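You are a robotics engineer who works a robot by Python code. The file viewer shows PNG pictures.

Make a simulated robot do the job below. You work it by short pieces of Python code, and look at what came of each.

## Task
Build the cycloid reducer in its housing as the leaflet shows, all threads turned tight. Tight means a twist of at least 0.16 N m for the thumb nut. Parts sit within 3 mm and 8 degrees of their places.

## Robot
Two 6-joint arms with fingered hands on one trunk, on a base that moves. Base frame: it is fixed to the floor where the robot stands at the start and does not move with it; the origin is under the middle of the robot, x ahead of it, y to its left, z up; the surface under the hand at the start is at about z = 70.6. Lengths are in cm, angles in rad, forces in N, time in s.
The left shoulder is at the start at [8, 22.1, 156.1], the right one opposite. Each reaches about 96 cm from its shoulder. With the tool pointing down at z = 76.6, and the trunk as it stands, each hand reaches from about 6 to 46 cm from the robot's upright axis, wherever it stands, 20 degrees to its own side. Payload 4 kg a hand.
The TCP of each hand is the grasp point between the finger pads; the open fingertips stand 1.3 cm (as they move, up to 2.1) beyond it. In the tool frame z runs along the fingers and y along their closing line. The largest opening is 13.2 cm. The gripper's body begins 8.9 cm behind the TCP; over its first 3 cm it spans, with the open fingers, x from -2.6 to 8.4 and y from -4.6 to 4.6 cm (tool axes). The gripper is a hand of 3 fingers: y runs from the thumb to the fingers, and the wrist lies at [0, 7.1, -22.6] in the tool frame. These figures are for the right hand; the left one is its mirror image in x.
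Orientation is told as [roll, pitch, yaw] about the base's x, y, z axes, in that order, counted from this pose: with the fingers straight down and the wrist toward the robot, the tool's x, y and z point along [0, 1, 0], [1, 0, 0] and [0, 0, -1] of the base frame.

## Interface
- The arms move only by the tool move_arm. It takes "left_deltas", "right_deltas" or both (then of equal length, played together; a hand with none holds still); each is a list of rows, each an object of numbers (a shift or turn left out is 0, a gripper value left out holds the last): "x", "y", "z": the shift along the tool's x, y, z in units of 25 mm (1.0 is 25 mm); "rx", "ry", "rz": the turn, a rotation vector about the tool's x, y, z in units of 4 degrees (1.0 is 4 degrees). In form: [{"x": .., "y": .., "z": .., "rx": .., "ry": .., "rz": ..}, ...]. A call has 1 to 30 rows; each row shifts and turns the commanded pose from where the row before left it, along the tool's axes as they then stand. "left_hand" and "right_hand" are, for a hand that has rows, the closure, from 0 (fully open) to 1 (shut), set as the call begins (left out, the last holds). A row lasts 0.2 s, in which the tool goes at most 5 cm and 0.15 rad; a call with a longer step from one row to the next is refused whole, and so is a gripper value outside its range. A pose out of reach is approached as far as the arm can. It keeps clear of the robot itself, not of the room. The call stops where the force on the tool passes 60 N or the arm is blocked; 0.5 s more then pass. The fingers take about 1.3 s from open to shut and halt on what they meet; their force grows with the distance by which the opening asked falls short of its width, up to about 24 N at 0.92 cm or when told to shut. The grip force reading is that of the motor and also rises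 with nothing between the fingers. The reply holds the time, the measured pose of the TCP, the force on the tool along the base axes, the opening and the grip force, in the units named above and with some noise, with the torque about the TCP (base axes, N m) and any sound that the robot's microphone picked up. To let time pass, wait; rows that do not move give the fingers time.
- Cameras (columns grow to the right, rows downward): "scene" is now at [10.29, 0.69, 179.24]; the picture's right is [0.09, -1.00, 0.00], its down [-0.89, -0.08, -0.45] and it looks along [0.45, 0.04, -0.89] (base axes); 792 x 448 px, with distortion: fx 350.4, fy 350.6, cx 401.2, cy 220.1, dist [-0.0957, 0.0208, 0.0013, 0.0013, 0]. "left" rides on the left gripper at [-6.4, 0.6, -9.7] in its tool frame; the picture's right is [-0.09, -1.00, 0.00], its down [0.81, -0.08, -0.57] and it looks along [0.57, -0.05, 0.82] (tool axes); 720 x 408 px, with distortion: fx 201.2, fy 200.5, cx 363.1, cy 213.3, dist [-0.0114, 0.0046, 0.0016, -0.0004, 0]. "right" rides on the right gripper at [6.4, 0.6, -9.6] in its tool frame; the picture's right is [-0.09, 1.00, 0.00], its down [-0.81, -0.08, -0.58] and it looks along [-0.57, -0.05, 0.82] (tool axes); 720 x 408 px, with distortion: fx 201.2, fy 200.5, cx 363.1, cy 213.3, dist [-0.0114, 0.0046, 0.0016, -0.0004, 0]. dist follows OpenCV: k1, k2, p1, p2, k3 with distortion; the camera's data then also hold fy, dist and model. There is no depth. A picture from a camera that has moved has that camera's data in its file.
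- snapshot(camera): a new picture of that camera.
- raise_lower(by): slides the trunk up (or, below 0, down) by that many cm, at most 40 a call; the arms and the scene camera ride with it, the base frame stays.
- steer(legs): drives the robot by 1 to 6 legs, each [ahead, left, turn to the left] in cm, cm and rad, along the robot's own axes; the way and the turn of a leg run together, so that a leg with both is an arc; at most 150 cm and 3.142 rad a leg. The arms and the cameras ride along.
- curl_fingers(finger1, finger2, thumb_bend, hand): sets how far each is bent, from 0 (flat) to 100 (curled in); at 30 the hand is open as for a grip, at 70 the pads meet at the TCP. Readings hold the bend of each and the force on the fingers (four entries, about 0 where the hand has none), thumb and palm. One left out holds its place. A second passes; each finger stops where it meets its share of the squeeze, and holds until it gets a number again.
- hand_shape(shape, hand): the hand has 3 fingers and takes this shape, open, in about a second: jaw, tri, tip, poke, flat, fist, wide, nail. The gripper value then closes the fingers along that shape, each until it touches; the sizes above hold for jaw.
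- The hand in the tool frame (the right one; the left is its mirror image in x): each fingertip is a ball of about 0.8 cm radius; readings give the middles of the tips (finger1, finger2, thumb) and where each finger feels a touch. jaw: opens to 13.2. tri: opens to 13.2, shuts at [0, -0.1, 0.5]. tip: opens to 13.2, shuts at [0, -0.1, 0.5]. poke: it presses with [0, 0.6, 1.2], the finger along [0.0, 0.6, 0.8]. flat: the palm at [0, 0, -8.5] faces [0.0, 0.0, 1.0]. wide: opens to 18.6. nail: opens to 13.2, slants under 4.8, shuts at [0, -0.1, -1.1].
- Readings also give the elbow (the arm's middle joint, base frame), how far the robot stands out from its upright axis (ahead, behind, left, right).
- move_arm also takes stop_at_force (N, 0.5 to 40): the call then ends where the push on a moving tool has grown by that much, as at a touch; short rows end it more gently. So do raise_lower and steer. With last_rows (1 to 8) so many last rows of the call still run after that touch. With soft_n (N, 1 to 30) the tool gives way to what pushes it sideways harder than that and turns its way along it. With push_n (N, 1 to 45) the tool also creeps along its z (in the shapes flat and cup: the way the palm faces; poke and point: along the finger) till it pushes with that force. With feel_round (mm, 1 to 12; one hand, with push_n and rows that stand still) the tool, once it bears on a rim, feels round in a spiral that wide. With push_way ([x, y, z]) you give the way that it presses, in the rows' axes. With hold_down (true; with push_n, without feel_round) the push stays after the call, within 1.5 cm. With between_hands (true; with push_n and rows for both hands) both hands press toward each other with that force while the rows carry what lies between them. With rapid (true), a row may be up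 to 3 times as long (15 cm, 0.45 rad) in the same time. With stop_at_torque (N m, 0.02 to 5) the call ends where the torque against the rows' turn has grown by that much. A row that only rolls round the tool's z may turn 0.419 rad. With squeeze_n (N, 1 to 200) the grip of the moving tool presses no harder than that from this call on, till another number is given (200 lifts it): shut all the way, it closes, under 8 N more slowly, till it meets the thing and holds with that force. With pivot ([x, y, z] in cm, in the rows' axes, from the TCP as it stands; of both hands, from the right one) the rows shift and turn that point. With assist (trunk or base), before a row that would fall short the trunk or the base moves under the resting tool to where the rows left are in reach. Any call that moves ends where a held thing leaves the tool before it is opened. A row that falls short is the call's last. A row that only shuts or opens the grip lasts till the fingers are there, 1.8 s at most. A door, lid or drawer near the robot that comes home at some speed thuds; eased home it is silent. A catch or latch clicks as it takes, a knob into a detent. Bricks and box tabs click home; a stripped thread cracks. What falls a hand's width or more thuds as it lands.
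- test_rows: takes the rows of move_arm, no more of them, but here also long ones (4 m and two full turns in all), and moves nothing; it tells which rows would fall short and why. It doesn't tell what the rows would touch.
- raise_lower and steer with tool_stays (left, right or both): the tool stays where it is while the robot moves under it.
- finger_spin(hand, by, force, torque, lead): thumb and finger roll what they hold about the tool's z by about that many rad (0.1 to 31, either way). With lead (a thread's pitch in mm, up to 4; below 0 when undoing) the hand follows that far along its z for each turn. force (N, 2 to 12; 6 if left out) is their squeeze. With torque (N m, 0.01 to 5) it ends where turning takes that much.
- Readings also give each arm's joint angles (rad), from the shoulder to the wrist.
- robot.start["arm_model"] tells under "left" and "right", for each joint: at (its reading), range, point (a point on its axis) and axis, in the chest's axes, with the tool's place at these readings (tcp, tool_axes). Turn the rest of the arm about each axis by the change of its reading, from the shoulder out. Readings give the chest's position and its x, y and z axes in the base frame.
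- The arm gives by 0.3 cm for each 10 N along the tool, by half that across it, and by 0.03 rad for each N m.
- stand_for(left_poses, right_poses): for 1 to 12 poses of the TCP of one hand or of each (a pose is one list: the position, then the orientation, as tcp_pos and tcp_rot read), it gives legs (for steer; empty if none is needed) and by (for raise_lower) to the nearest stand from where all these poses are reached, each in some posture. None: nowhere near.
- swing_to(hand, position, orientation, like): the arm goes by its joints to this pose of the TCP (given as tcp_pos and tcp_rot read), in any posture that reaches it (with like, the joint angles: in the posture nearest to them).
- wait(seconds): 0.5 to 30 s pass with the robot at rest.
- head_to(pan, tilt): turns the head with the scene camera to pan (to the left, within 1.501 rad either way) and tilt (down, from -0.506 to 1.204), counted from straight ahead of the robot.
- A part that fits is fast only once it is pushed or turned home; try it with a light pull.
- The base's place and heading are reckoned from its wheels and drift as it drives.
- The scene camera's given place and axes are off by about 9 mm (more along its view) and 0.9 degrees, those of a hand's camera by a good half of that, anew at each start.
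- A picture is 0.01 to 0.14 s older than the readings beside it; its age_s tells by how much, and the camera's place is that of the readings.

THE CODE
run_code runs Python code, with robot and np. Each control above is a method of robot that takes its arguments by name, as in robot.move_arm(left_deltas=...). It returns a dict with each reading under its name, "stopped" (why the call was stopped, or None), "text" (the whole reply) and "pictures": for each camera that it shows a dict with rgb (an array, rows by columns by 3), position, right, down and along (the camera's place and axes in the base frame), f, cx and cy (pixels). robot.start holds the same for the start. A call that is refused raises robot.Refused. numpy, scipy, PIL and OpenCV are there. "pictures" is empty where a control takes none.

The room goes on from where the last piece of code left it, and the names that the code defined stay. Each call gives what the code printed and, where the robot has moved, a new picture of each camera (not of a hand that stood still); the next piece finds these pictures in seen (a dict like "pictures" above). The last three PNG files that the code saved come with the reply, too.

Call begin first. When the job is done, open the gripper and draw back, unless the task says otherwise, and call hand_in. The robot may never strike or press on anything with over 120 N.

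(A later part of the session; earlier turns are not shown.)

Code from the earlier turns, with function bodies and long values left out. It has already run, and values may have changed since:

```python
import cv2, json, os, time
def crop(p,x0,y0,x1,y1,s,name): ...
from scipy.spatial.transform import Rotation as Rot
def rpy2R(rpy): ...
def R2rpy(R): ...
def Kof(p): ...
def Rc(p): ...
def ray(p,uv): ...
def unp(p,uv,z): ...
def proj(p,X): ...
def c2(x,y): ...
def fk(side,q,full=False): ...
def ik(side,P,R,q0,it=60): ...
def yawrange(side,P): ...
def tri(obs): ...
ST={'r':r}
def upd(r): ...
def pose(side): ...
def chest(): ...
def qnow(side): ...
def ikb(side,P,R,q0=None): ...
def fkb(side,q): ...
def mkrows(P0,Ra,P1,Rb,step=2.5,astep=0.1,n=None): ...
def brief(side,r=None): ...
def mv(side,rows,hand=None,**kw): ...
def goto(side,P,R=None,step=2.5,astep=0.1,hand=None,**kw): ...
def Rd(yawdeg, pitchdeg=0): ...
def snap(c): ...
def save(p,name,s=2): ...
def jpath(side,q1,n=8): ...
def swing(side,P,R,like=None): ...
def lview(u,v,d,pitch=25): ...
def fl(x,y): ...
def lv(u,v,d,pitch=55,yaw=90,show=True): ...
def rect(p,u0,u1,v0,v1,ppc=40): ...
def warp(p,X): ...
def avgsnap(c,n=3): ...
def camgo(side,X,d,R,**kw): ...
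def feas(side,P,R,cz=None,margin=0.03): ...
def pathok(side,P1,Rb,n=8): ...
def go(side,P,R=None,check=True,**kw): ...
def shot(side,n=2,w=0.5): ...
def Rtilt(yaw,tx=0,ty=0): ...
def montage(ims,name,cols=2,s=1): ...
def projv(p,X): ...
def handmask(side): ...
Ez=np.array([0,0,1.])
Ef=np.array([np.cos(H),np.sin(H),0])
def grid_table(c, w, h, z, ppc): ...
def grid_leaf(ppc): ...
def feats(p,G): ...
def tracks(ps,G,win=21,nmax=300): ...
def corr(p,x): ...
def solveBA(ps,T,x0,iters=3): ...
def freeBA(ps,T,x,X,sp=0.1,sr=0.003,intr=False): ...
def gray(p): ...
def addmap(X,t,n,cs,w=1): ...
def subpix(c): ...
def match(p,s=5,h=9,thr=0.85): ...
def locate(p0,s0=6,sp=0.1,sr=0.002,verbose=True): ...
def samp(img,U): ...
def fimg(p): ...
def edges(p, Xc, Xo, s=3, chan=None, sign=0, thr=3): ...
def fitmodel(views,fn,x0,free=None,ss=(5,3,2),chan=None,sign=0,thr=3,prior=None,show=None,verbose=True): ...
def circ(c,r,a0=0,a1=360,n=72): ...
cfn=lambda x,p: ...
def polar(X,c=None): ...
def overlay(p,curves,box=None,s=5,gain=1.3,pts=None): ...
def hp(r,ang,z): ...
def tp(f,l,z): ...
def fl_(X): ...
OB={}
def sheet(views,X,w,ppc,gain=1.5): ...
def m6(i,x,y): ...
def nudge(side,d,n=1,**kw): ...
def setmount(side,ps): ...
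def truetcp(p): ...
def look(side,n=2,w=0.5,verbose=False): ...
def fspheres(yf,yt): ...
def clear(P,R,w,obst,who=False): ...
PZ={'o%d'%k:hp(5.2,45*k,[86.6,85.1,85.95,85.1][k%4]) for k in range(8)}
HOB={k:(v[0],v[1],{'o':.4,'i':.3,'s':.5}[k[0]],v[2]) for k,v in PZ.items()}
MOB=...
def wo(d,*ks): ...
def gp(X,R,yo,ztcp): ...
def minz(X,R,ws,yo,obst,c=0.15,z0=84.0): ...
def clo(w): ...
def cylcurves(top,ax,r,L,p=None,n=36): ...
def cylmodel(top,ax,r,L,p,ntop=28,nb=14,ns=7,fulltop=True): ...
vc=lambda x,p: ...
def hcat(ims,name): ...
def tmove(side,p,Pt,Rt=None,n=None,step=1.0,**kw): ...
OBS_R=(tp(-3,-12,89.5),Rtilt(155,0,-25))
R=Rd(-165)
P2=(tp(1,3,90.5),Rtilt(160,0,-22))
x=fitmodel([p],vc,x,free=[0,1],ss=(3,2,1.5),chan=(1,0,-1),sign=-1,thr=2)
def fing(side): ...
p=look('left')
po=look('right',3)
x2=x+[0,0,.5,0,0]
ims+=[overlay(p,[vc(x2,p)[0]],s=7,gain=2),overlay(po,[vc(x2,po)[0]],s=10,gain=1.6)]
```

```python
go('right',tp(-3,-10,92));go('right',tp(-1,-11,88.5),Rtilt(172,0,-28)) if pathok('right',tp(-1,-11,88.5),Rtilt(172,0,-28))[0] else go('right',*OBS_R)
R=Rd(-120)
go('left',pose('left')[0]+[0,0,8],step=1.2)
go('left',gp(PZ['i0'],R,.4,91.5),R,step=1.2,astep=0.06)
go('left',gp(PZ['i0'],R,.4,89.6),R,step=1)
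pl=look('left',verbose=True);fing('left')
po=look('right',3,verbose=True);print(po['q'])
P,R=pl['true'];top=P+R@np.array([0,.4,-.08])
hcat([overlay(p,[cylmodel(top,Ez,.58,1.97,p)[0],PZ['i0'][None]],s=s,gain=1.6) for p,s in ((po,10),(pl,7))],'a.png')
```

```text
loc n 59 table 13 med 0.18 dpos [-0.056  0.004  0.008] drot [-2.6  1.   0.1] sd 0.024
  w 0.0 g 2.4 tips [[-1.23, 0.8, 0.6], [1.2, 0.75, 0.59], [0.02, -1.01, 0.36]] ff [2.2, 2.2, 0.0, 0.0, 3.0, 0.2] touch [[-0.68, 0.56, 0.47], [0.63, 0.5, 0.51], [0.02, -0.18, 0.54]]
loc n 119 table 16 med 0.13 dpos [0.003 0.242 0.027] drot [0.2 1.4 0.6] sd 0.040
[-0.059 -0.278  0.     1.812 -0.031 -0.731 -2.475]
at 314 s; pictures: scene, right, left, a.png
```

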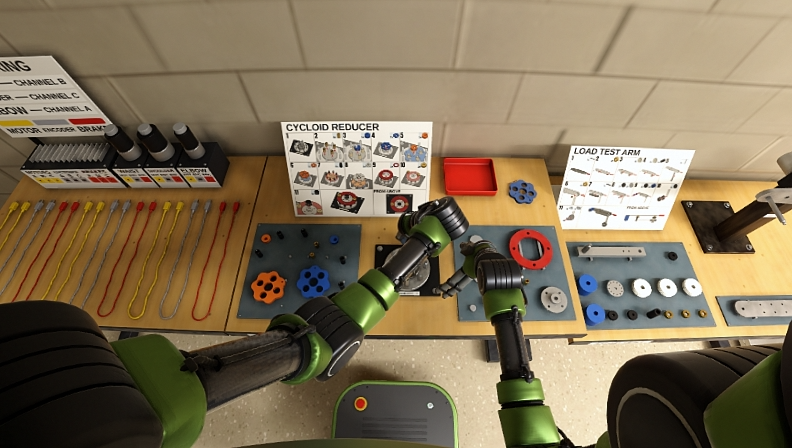

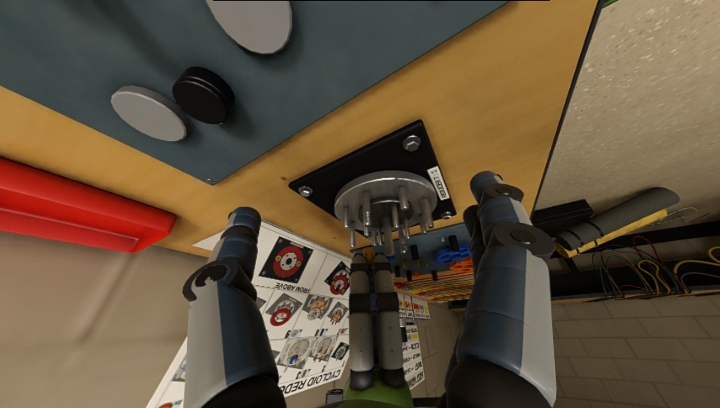

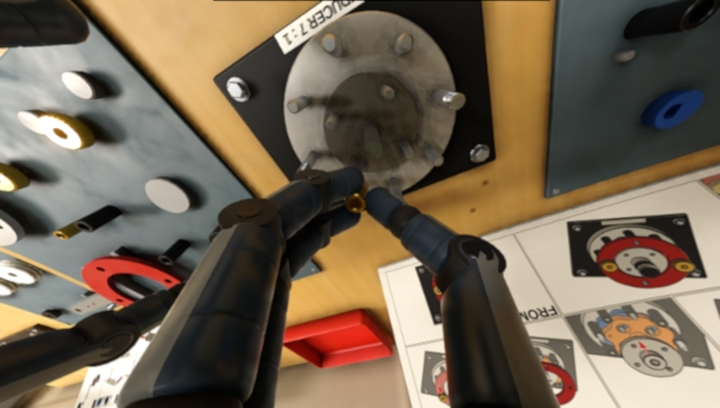

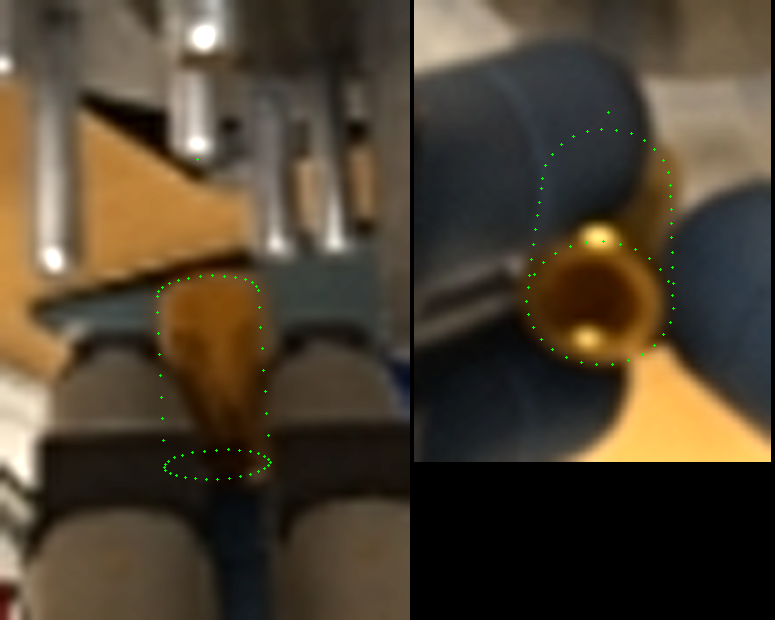

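```python
VW=[(po,pl['true']),(pl,pl['true'])]
go('left',gp(PZ['i0'],Rd(-120),.4,90.2),step=1)
R=Rd(-192)
go('left',gp(tp(0,-4.5,0),R,.4,90.2),R,astep=0.06,step=1)
pl2=look('left',verbose=True);po2=look('right',3,verbose=True)
VW+=[(po2,pl2['true']),(pl2,pl2['true'])]
def heldaxis(x,T):
    P,R=T;ax=R@np.array([x[2],x[3],-1.]);ax/=np.linalg.norm(ax);return P+R@np.array([x[0],x[1],x[4]]),ax
def heldview(x,r,L,VW,name='a.png'):
    hcat([overlay(p,[cylmodel(*heldaxis(x,T),r,L,p)[0]],s=9 if np.linalg.norm(p['position']-T[0])>13 else 6,gain=1.6) for p,T in VW],name)
heldview([0,.47,0,.07,-.08],.58,1.97,VW)
```

```text
loc n 23 table 18 med 0.18 dpos [-0.048 -0.02  -0.043] drot [-1.  -0.2 -0.8] sd 0.037
loc n 86 table 17 med 0.16 dpos [-0.01   0.271  0.023] drot [-0.   1.1 -0.1] sd 0.044
at 321 s; pictures: scene, left, a.png
```

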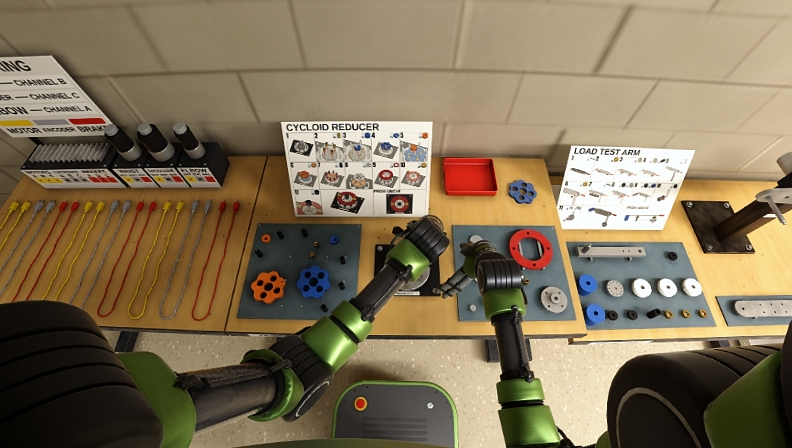

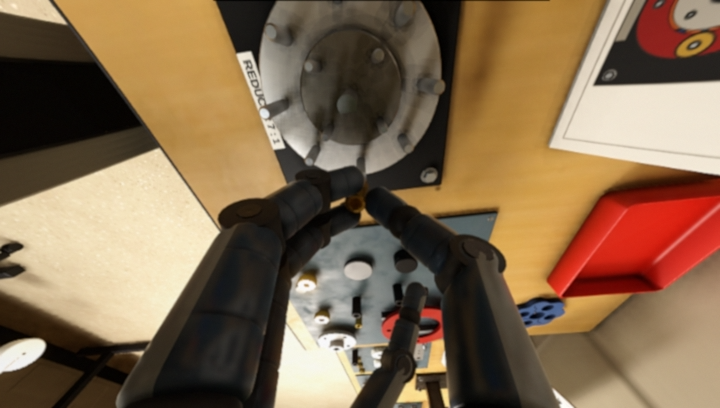

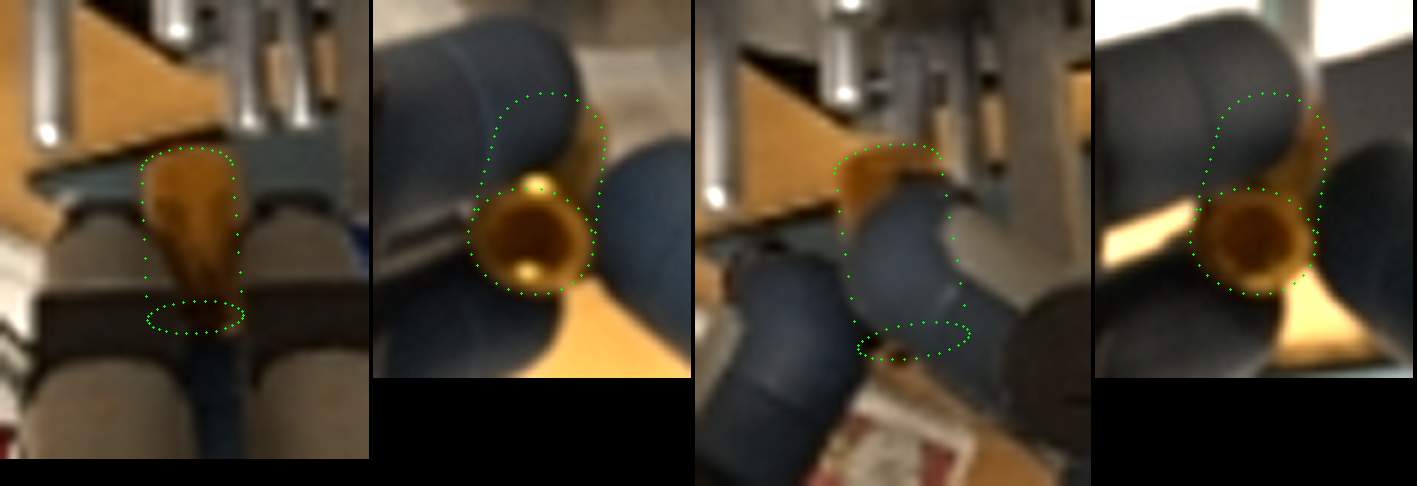

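```python
def toolfor(xh,L,yaw,Xb):
    # tool pose that makes the held cylinder upright with its bottom middle at Xb
    R=Rd(yaw);ax=R@np.array([xh[2],xh[3],-1.]);ax/=np.linalg.norm(ax);c=np.cross(ax,Ez);s=np.linalg.norm(c)
    if s>1e-6: R=Rot.from_rotvec(c/s*np.arcsin(s)).as_matrix()@R
    top=np.array(Xb)+L*Ez;return top-R@np.array([xh[0],xh[1],xh[4]]),R
def hover(side,Pt,Rt,tol=0.035,up=0.7,n=4,pt=np.zeros(3),verbose=True):
    p=look(side)
    if p['nm']<8: raise RuntimeError('not located')
    tmove(side,p,Pt,Rt,step=0.7,stop_at_force=3)
    for i in range(n):
        if ST['r']['stopped']: print('STOPPED',ST['r']['stopped']);break
        p=look(side);P,R=p['true'];e=(Pt+Rt@pt)-(P+R@pt);a=Rot.from_matrix(Rt@R.T).as_rotvec()
        if verbose: print(' hover err',e,np.round(a*1000,1),'n',p['nm'])
        if np.linalg.norm(e[:2])<tol and np.linalg.norm(a)<0.008 or i==n-1: break
        Pu=Pt+up*Ez;mv(side,mkrows(P,R,Pu,Rt,n=2)+[{}]+mkrows(Pu,Rt,Pt,Rt,n=2))
    return p
def descend(side,d,step=0.12,f=2.0,**kw):
    n=int(np.ceil(d/step));r=nudge(side,[0,0,-d],n=n,stop_at_force=f,**kw);brief(side);return r
xh=[0,.46,0,.06,-.08];LB=2.05
Pt,Rt=toolfor(xh,LB,-120,PZ['i0']+[0,0,.3]);print(Pt,clear(Pt-[0,0,2.1],Rt,1.0,wo(HOB,'i0'),True))
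go('left',Pt+[0,0,1.8],Rt,astep=0.06,step=1)
pl=hover('left',Pt,Rt);po=look('right',3)
heldview(xh,.58,2.0,[(po,pl['true']),(pl,pl['true'])])
```

```text
[64.747 17.225 88.243] (0.25, 'o1')
 hover err [ 0.036 -0.041 -0.013] [ 3.  -1.8  0.2] n 45
 hover err [-0.056  0.057 -0.048] [ 1.9  2.6 -6.2] n 48
 hover err [-0.036 -0.048  0.008] [1.4 1.9 2.5] n 46
 hover err [ 0.052 -0.002  0.015] [1.4 1.8 2.6] n 46
at 334 s; pictures: scene, left, a.png
```

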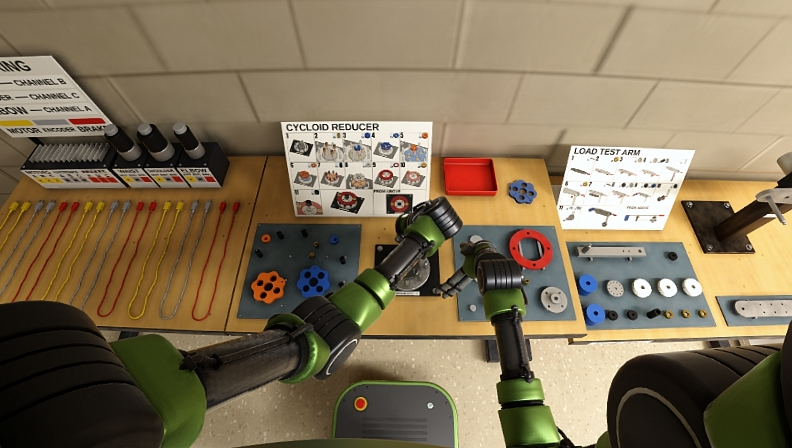

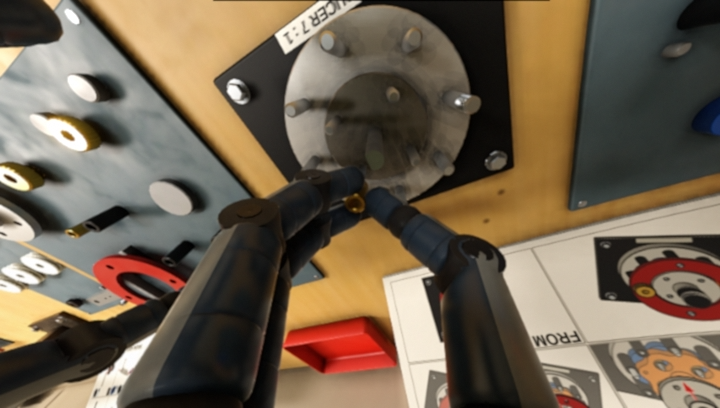

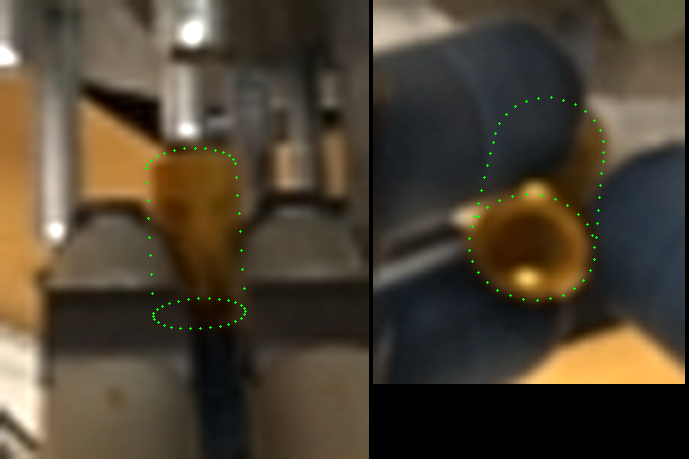

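```python
d=-po['right'].copy();d[2]=0;d/=np.linalg.norm(d);print(d)
nudge('left',d*0.08+[0,0,0.3]);nudge('left',[0,0,-0.4],n=2)
r=descend('left',1.0);fing('left')
pl=look('left');po=look('right',3);print(pl['true'][0]-Pt)
heldview(xh,.58,2.0,[(po,pl['true']),(pl,pl['true'])])
```

```text
[ 0.819 -0.574  0.   ]
left t 337.8 pos [64.96, 17.16, 87.13] rot [0.004, -0.06, -2.196] F [0.0, -0.3, 0.5] T [0.02, -0.02, -0.01] w 0.0 g 2.4 stop None
  w 0.0 g 2.4 tips [[-1.23, 0.8, 0.6], [1.2, 0.75, 0.59], [-0.04, -0.86, 0.42]] ff [2.7, 2.4, 0.0, 0.0, 2.6, 0.0] touch [[-0.59, 0.51, 0.69], [0.58, 0.51, 0.5], [0.1, -0.22, 0.48]]
[ 0.07  -0.059 -1.076]
at 339 s; pictures: scene, left, a.png
```

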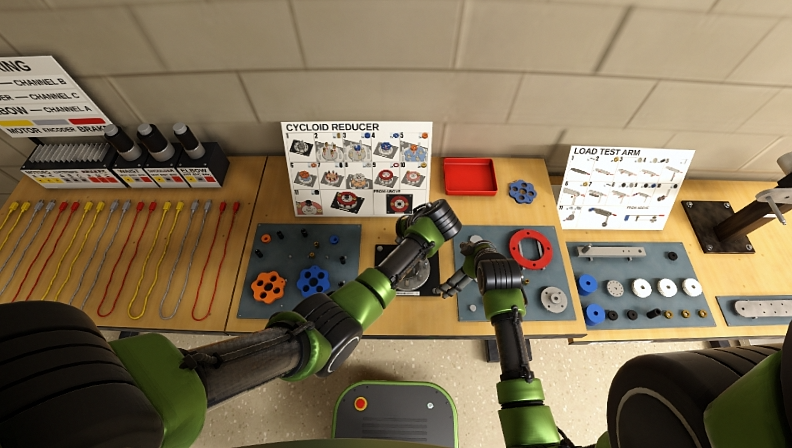

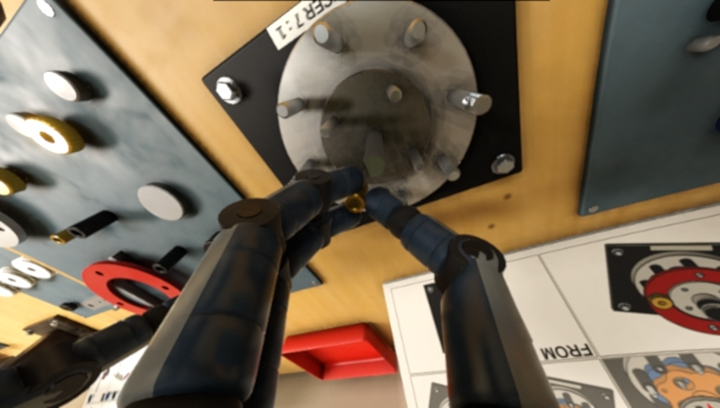

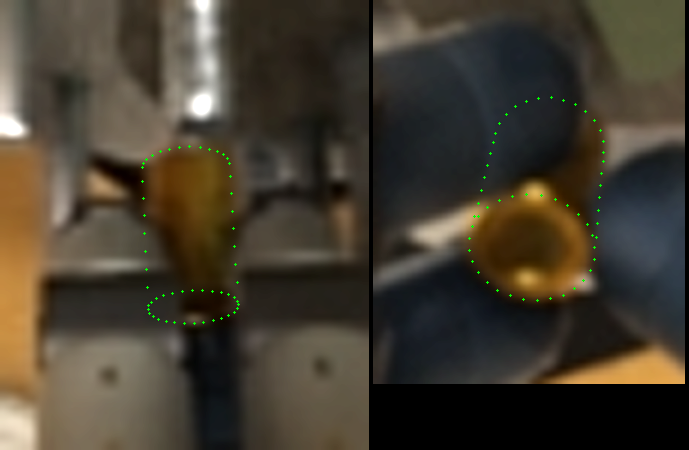

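```python
r=descend('left',1.05);fing('left')
r=mv('left',[{}],hand=clo(1.1));r=upd(robot.wait(seconds=0.7));fing('left');brief('left')
nudge('left',[0,0,4],n=6,stop_at_force=3);brief('left')
go('left',tp(2,3,93),Rd(-130),hand=clo(2.2))
pl=look('left');po=look('right',3)
hcat([overlay(p,[cylmodel(np.r_[PZ['i0'][:2],85.05],Ez,.58,2.05,p)[0],PZ['i0'][None]],s=9,gain=1.6) for p in (po,pl)],'a.png')
```

```text
left t 341.5 pos [64.88, 17.37, 86.03] rot [0.004, -0.06, -2.196] F [0.5, -1.0, -0.1] T [-0.02, -0.03, 0.0] w 0.0 g 2.5 stop None
  w 0.0 g 2.5 tips [[-1.23, 0.8, 0.6], [1.2, 0.75, 0.59], [-0.04, -0.86, 0.42]] ff [2.5, 3.0, 0.1, 0.0, 2.6, 0.1] touch [[-0.6, 0.48, 0.53], [0.58, 0.5, 0.6], [0.04, -0.24, 0.51]]
  w 1.19 g 0.1 tips [[-1.13, 1.42, 0.51], [1.17, 1.3, 0.53], [-0.06, -1.38, 0.36]] ff [0.0, 0.0, 0.0, 0.0, 0.0, 0.0] touch None
left t 343.3 pos [64.87, 17.39, 86.02] rot [0.004, -0.06, -2.196] F [0.0, 1.3, 0.2] T [-0.01, 0.01, -0.01] w 1.19 g 0.1 stop None
left t 345.4 pos [64.88, 17.29, 89.96] rot [0.004, -0.06, -2.196] F [-0.2, 0.8, -0.1] T [-0.02, 0.0, 0.02] w 1.19 g 0.0 stop None
at 348 s; pictures: scene, left, a.png
```

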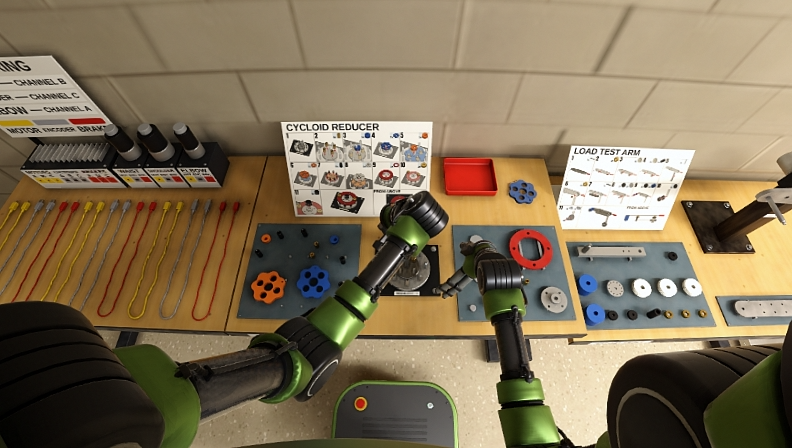

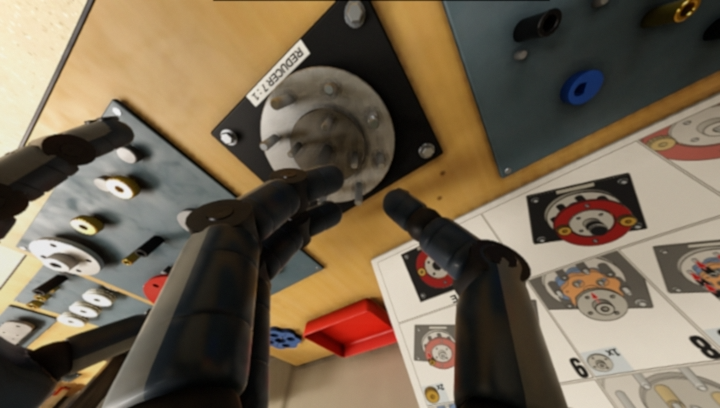

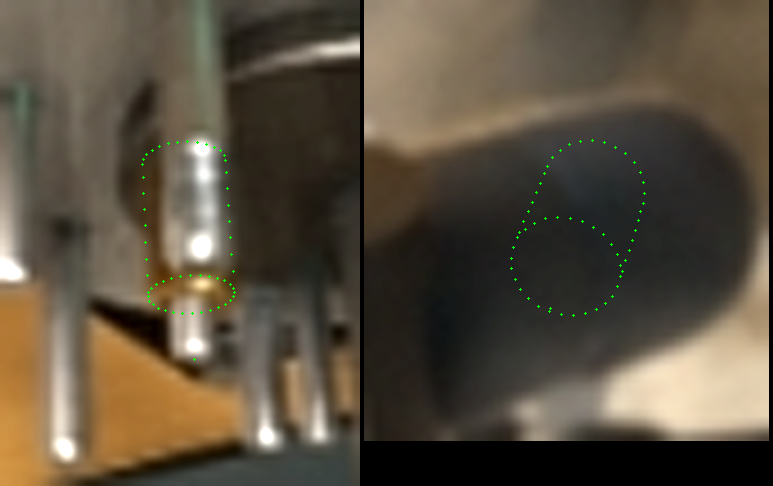

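```python
MOB.pop('b3')
KIND={'b':dict(r=.57,L=1.96,Lt=2.05,zt=82.88,chan=(1,0,-1),sign=-1,yo=.43,w=2.2,zg=82.82),
      'r':dict(r=.715,L=2.8,Lt=2.88,zt=83.68,chan=(.33,.33,.33),sign=1,yo=.33,w=2.6,zg=83.62)}
def pickcyl(side,k,yaw,zsafe=90):
    K=KIND[k[0]];R=Rd(yaw);X=OB[k]
    c=clear(gp(X,R,K['yo'],K['zg']),R,K['w'],wo(MOB,k),True);print('clear',c)
    assert c[0]>0.15
    P=pose(side)[0]
    if P[2]<zsafe-.3: go(side,np.r_[P[:2],zsafe])
    go(side,gp(X,R,K['yo'],max(zsafe,P[2]-3)),R,hand=clo(K['w']))
    go(side,gp(X,R,K['yo'],K['zg']+2.4),R,step=1.5)
    p=look(side,verbose=True)
    x=fitmodel([p],vc,np.r_[X[:2],K['zt'],K['r'],K['L']],free=[0,1],ss=(4,3,2,1.5),chan=K['chan'],sign=K['sign'],thr=2)
    assert np.linalg.norm(x[:2]-X[:2])<0.45
    ims=[overlay(p,[vc(x,p)[0]],s=6,gain=1.8)]
    r=tmove(side,p,gp(x[:3],R,K['yo'],K['zg']),R,stop_at_force=3);assert not r['stopped']
    for i in range(3):
        p=look(side)
        x=fitmodel([p],vc,x,free=[0,1],ss=(3,2,1.5),chan=K['chan'],sign=K['sign'],thr=2,verbose=False)
        t=p['true'][1].T@(x[:3]-p['true'][0]);print('in tool',t)
        if np.hypot(t[0],t[1]-K['yo'])<0.07 or i==2: break
        Pt=gp(x[:3],R,K['yo'],K['zg']);Pu=Pt+.6*Ez;mv(side,mkrows(*p['true'],Pu,R,n=2)+[{}]+mkrows(Pu,R,Pt,R,n=2))
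    ims.append(overlay(p,[vc(x,p)[0]],s=6,gain=1.8))
    if k[0]=='b': mv(side,[{}],hand=clo(0.08),squeeze_n=2.5)
    else: mv(side,[{}],hand=clo(0.3),squeeze_n=4)
    upd(robot.wait(seconds=1.5));fing(side)
    nudge(side,[0,0,1.0],n=3);p=look(side);fing(side)
    xh=[0,K['yo'],0,0,t[2]]
    ims.append(overlay(p,[cylmodel(*heldaxis(xh,p['true']),K['r'],K['L'],p)[0]],s=8,gain=2.2))
    hcat(ims,'a.png');MOB.pop(k)
    return xh
xh=pickcyl('left','b2',-110)
```

```text
clear (1.16, 'b1')
loc n 21 table 3 med 0.18 dpos [-0.089 -0.083 -0.111] drot [-1.4  0.5 -0.3] sd 0.052
fit [71.899, 45.056, 82.88, 0.57, 1.96] n 52 med 0.25
in tool [ 0.08   0.363 -0.06 ]
in tool [ 0.065  0.431 -0.122]
  w 0.04 g 2.8 tips [[-1.29, 0.74, 0.44], [1.23, 1.11, 0.48], [-0.01, -0.96, 0.44]] ff [1.4, 2.2, 0.0, 0.0, 2.9, 0.0] touch [[-0.46, 0.5, 0.43], [0.58, 0.67, 0.55], [0.15, -0.11, 0.37]]
  w 0.04 g 2.7 tips [[-1.29, 0.74, 0.44], [1.23, 1.11, 0.48], [-0.01, -0.96, 0.44]] ff [1.5, 2.2, 0.1, 0.0, 2.8, 0.1] touch [[-0.46, 0.47, 0.5], [0.66, 0.76, 0.56], [0.13, -0.13, 0.39]]
at 361 s; pictures: scene, left, a.png
```

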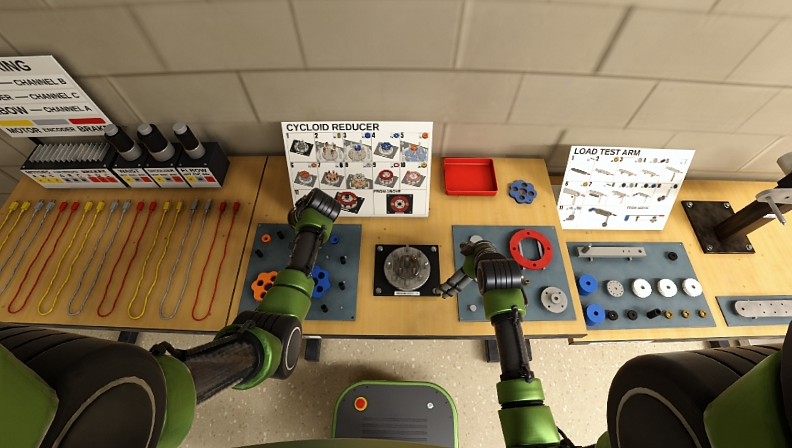

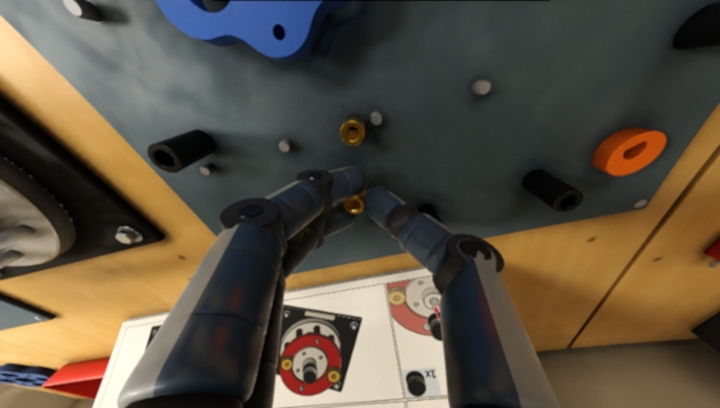

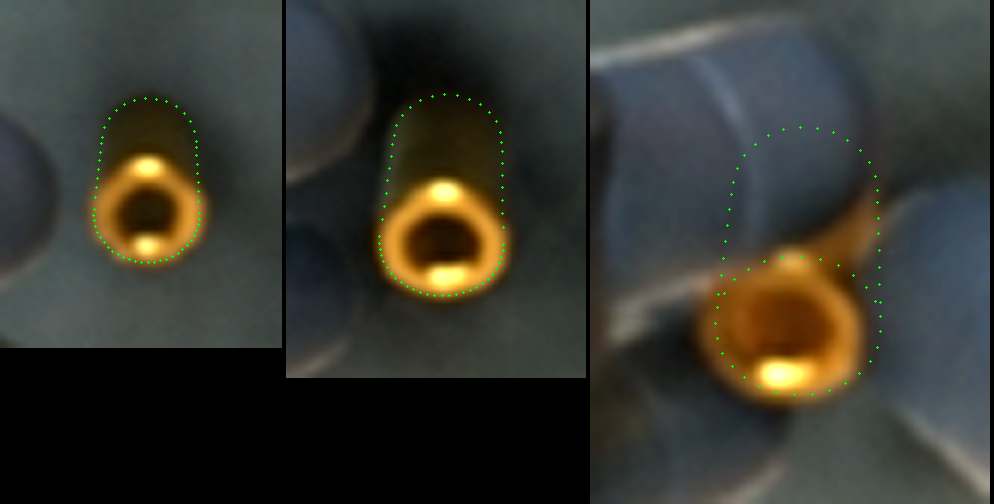

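```python
OTH={'left':'right','right':'left'}
def showheld(side,poses):
    VW=[]
    for P,R in poses:
        go(side,P,R,step=1.2,astep=0.06)
        a=look(side);b=look(OTH[side],3);VW+=[(b,a['true']),(a,a['true'])]
    return VW
def fitheld(VW,x0,r,L,chan,sign,low=0.75,free=(0,1,2,3,4),ss=(3,2,1.5),z0=None):
    vs=[]
    for p,T in VW:
        q=dict(p);q['T']=T;q['own']=np.linalg.norm(p['position']-T[0])<12.2;q.pop('mask',None);vs.append(q)
    def fn(x,p):
        top,ax=heldaxis(x,p['T'])
        if p['own']:
            X,N,Tg=cylmodel(top,ax,r+0.02,L,p,ntop=24,fulltop=False);return X[2:22],N[2:22],Tg[2:22]
        X,N,Tg=cylmodel(top-(L-low)*ax,ax,r,low,p,ntop=2,nb=10,ns=6);X,N,Tg=X[2:],N[2:],Tg[2:]
        if (p['position']-(top-L*ax))@ax<0:
            v=p['position']-top;v-=ax*(v@ax);v/=np.linalg.norm(v);X[:10]-=2*r*(N[:10]@v)[:,None]*v;Tg[:10]-=2*(Tg[:10]@v)[:,None]*v
        N[:10]=-ax+0*N[:10];k=np.r_[2:8,10:22]
        return X[k],N[k],Tg[k]
    z0=x0[4] if z0 is None else z0
    return fitmodel(vs,fn,x0,free=free,ss=ss,chan=chan,sign=sign,thr=2,prior=lambda y:np.r_[y[2:4]/0.15,(y[4]-z0)/0.2])
go('left',pose('left')[0]+[0,0,9],step=1.2)
VW=showheld('left',[(tp(0,-3,94.5),Rd(-112)),(tp(0,-5,94.5),Rd(-192))]);fing('left')
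xh=fitheld(VW,[0,.53,0,.07,xh[4]],.58,2.02,(1,0,-1),-1)
heldview(xh,.58,2.02,VW)
```

```text
w 0.04 g 2.6 tips [[-1.29, 0.74, 0.44], [1.13, 1.0, 0.47], [-0.01, -0.96, 0.44]] ff [1.6, 2.8, 0.1, 0.1, 2.9, 0.1] touch [[-0.49, 0.54, 0.49], [0.62, 0.58, 0.53], [0.09, -0.13, 0.52]]
fit [-0.006, 0.526, -0.003, -0.002, -0.119] n 66 med 0.19
at 376 s; pictures: scene, left, a.png
```

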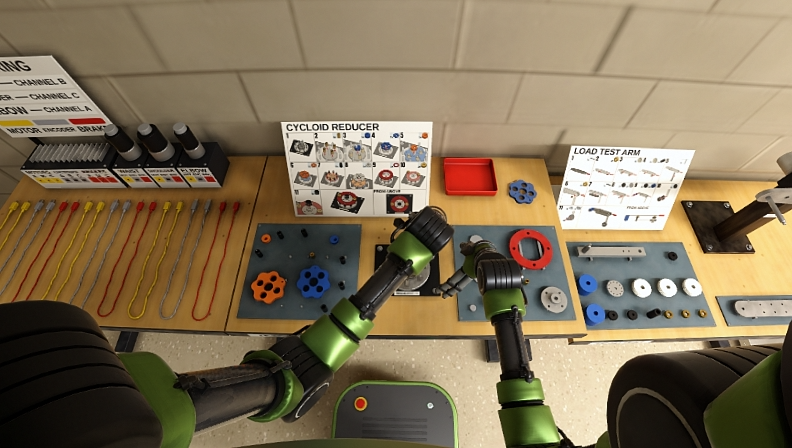

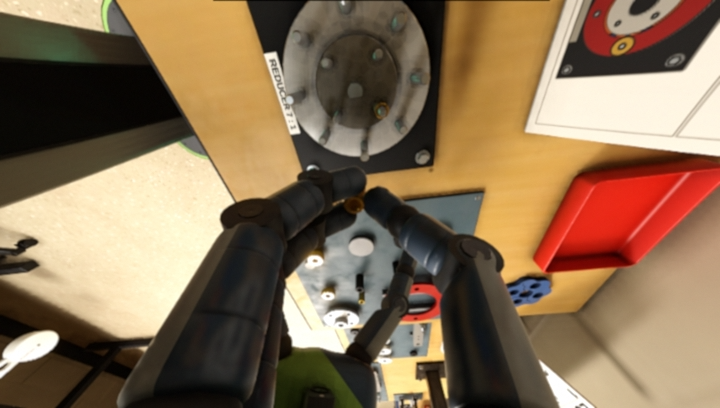

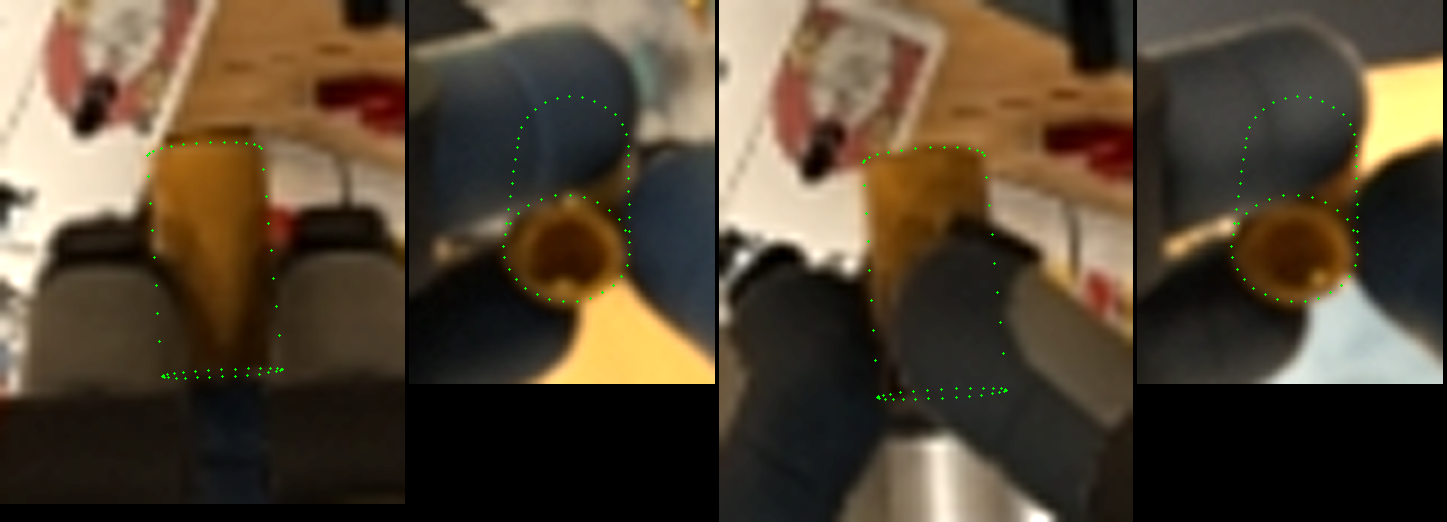

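```python
def insert(side,xh,K,pin,yaw,zend,gap=0.35,f=2.0):
    Pt,Rt=toolfor(xh,K['Lt'],yaw,PZ[pin]+[0,0,gap]);print('clear at end',clear(np.r_[Pt[:2],zend],Rt,1.1,wo(HOB,pin),True))
    go(side,np.r_[Pt[:2],max(Pt[2]+2,90.5)],Rt,astep=0.06,step=1.2)
    go(side,Pt+[0,0,1.0],Rt,step=1)
    p=hover(side,Pt,Rt,tol=0.05);po=look(OTH[side],3);V1=[(po,p['true']),(p,p['true'])]
    z=p['true'][0][2]
    r=descend(side,min(1.1,z-zend),f=f)
    if not r['stopped'] and z-zend>1.15: r=descend(side,z-zend-1.1,step=.15,f=f)
    fing(side);p=look(side);po=look(OTH[side],3);print('end',p['true'][0]-Pt,p['true'][0][2])
    heldview(xh,K['r'],K['Lt'],V1+[(po,p['true']),(p,p['true'])])
    return not r['stopped']
def release(side,w,up=4):
    mv(side,[{}],hand=clo(w));upd(robot.wait(seconds=0.7));fing(side)
    nudge(side,[0,0,up],n=int(up*1.5),stop_at_force=3);brief(side)
ok=insert('left',xh,KIND['b'],'i2',-140,86.05)
```

```text
clear at end (0.31, 'o5')
 hover err [-0.141 -0.042  0.086] [0.1 2.2 1.4] n 63
 hover err [-0.009 -0.051 -0.07 ] [-0.   2.5  1.3] n 64
 hover err [ 0.068 -0.002 -0.093] [-1.  -7.   1.3] n 61
 hover err [0.012 0.038 0.048] [-0.7  1.  -7.3] n 62
left t 391.7 pos [61.53, 21.35, 87.08] rot [-0.004, 0.001, -2.535] F [-0.4, -0.3, -0.1] T [0.04, 0.01, 0.0] w 0.01 g 3.0 stop None
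left t 393.7 pos [61.53, 21.29, 86.01] rot [-0.004, 0.003, -2.533] F [0.6, 0.6, 0.3] T [0.04, 0.0, -0.03] w 0.01 g 2.4 stop None
  w 0.01 g 2.4 tips [[-1.26, 0.67, 0.55], [1.13, 1.0, 0.47], [-0.01, -0.96, 0.44]] ff [1.9, 2.5, 0.1, 0.1, 2.8, 0.0] touch [[-0.46, 0.45, 0.49], [0.68, 0.71, 0.54], [-0.03, -0.07, 0.45]]
end [ 0.002 -0.041 -2.212] 86.06995538924404
at 395 s; pictures: scene, left, a.png
```

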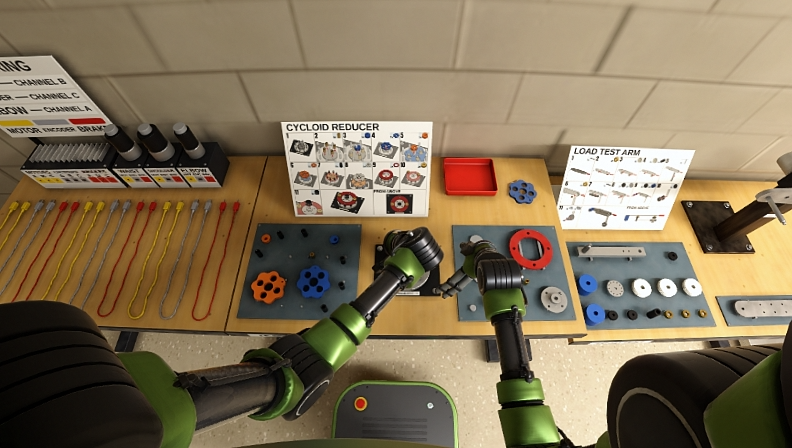

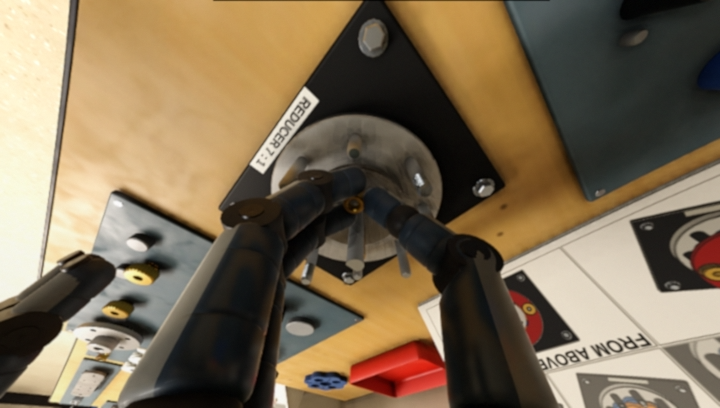

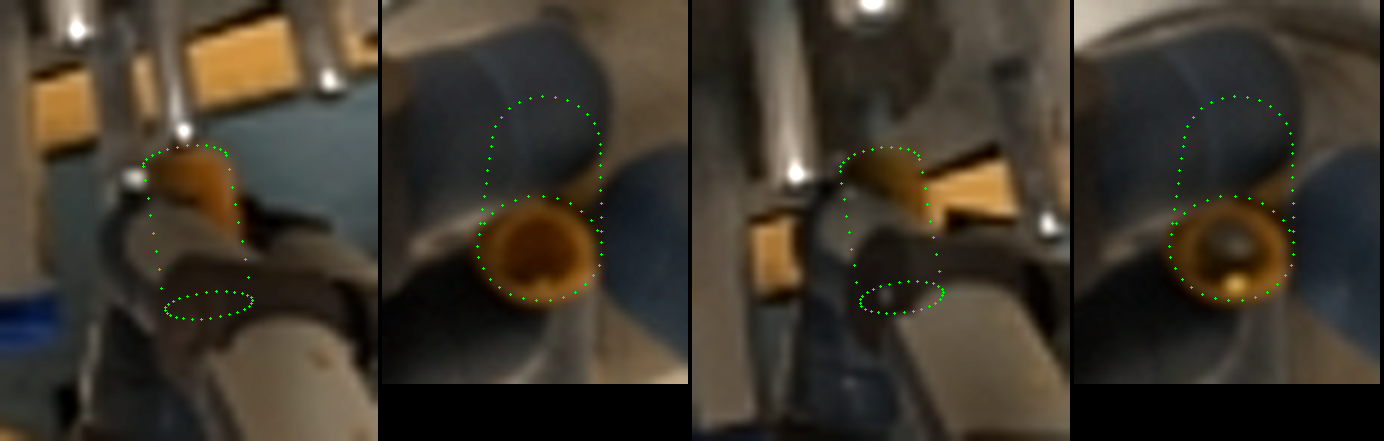

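```python
release('left',1.1)
xh=pickcyl('left','b1',-120)
os.replace('a.png','b.png')
go('left',pose('left')[0]+[0,0,9],step=1.2)
VW=showheld('left',[(tp(0,-3,94.5),Rd(-112)),(tp(0,-5,94.5),Rd(-192))]);fing('left')
xh=fitheld(VW,[0,.5,0,.02,xh[4]],.58,2.02,(1,0,-1),-1)
heldview(xh,.58,2.02,VW)
```

```text
w 1.04 g 0.0 tips [[-1.21, 1.39, 0.47], [1.16, 1.42, 0.46], [-0.02, -1.38, 0.38]] ff [0.1, 0.0, 0.0, 0.0, 0.0, 0.1] touch None
left t 398.6 pos [61.42, 21.3, 90.01] rot [-0.005, 0.003, -2.535] F [-0.3, -0.3, -0.4] T [0.04, -0.02, -0.01] w 1.04 g 0.0 stop None
clear (0.47, 'discB')
loc n 15 table 0 med 0.18 dpos [-0.202 -0.183  0.002] drot [ 0.4  0.1 -1.4] sd 0.067
fit [68.529, 46.184, 82.88, 0.57, 1.96] n 55 med 0.20
in tool [-0.023  0.369 -0.009]
  w 0.04 g 2.5 tips [[-1.19, 0.81, 0.53], [1.26, 1.02, 0.46], [0.09, -0.83, 0.38]] ff [1.8, 1.5, 0.1, 0.0, 2.5, 0.1] touch [[-0.54, 0.6, 0.53], [0.45, 0.68, 0.56], [0.0, -0.3, 0.41]]
  w 0.04 g 2.2 tips [[-1.19, 0.81, 0.53], [1.26, 1.02, 0.46], [0.09, -0.83, 0.38]] ff [1.7, 1.5, 0.0, 0.2, 2.5, 0.0] touch [[-0.43, 0.55, 0.49], [0.56, 0.71, 0.51], [-0.03, -0.16, 0.42]]
  w 0.04 g 2.9 tips [[-1.19, 0.81, 0.53], [1.26, 1.02, 0.46], [0.09, -0.83, 0.38]] ff [1.9, 1.7, 0.0, 0.1, 2.2, 0.0] touch [[-0.47, 0.61, 0.48], [0.57, 0.62, 0.5], [-0.05, -0.18, 0.47]]
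fit [-0.071, 0.52, -0.019, 0.015, -0.127] n 68 med 0.24
at 426 s; pictures: scene, left, b.png, a.png
```

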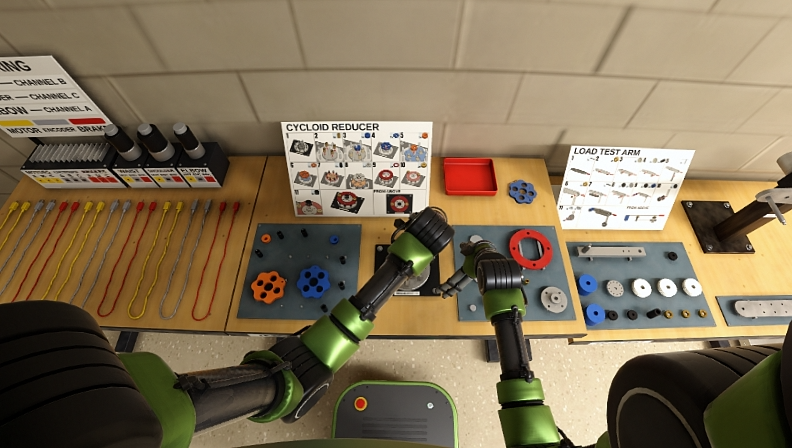

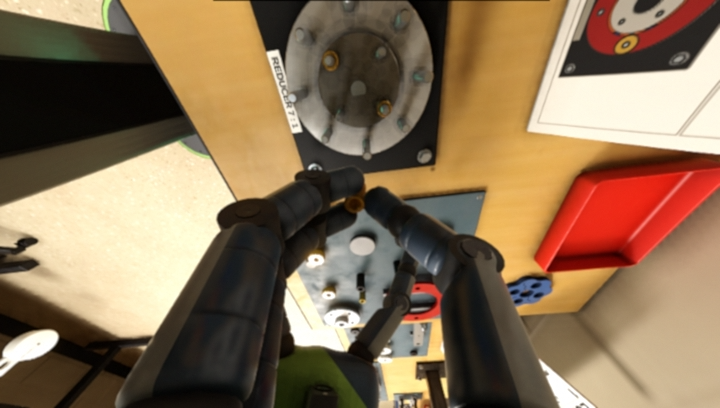

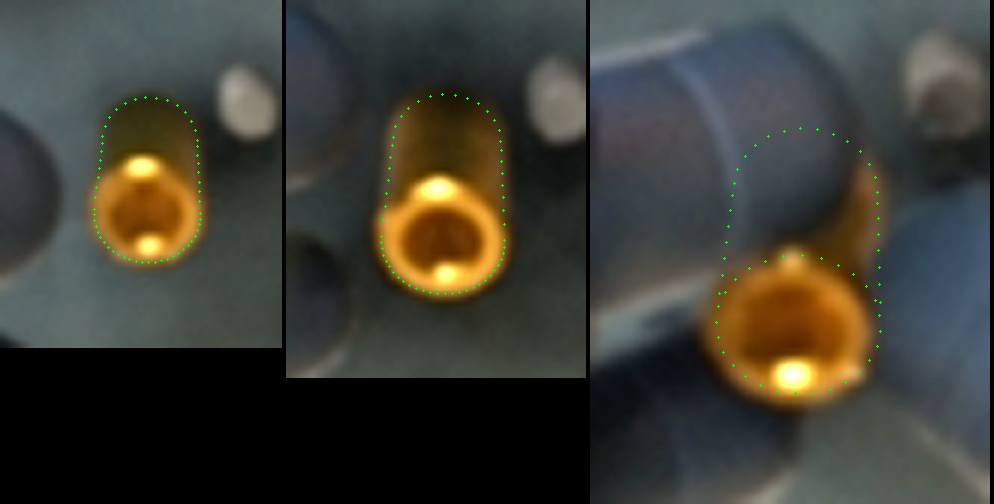

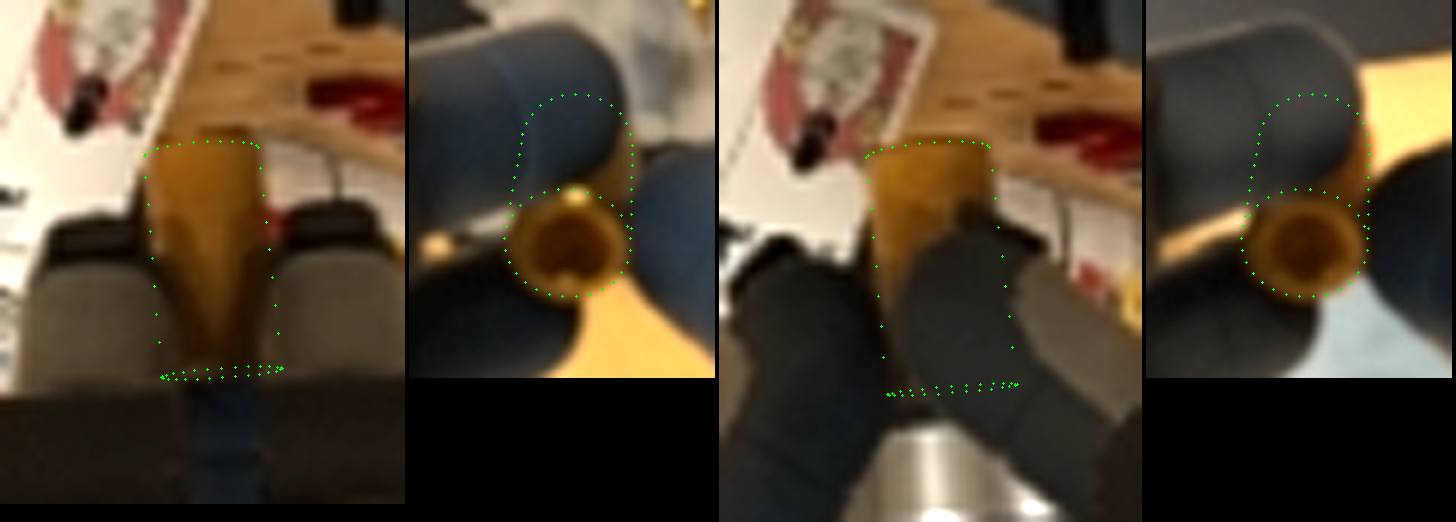

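```python
ok=insert('left',xh,KIND['b'],'i3',-180,86.45)
```

```text
clear at end (0.27, 'o7')
 hover err [ 0.003 -0.043  0.054] [-1.7  3.8  1.5] n 19
left t 433.3 pos [61.34, 17.18, 87.06] rot [-0.02, -0.011, 3.042] F [-0.6, 0.5, 0.1] T [-0.01, -0.04, 0.03] w 0.04 g 2.6 stop None
left t 434.7 pos [61.34, 17.08, 86.59] rot [-0.02, -0.011, 3.042] F [0.1, -0.4, -0.3] T [0.02, -0.03, -0.04] w 0.09 g 2.5 stop None
  w 0.09 g 2.5 tips [[-1.19, 0.81, 0.53], [1.26, 1.02, 0.46], [0.09, -0.83, 0.38]] ff [1.9, 1.7, 0.0, 0.0, 2.2, 0.0] touch [[-0.43, 0.52, 0.57], [0.54, 0.66, 0.5], [0.02, -0.09, 0.29]]
end [ 0.021 -0.006 -1.745] 86.51899473770337
at 436 s; pictures: scene, left, a.png
```

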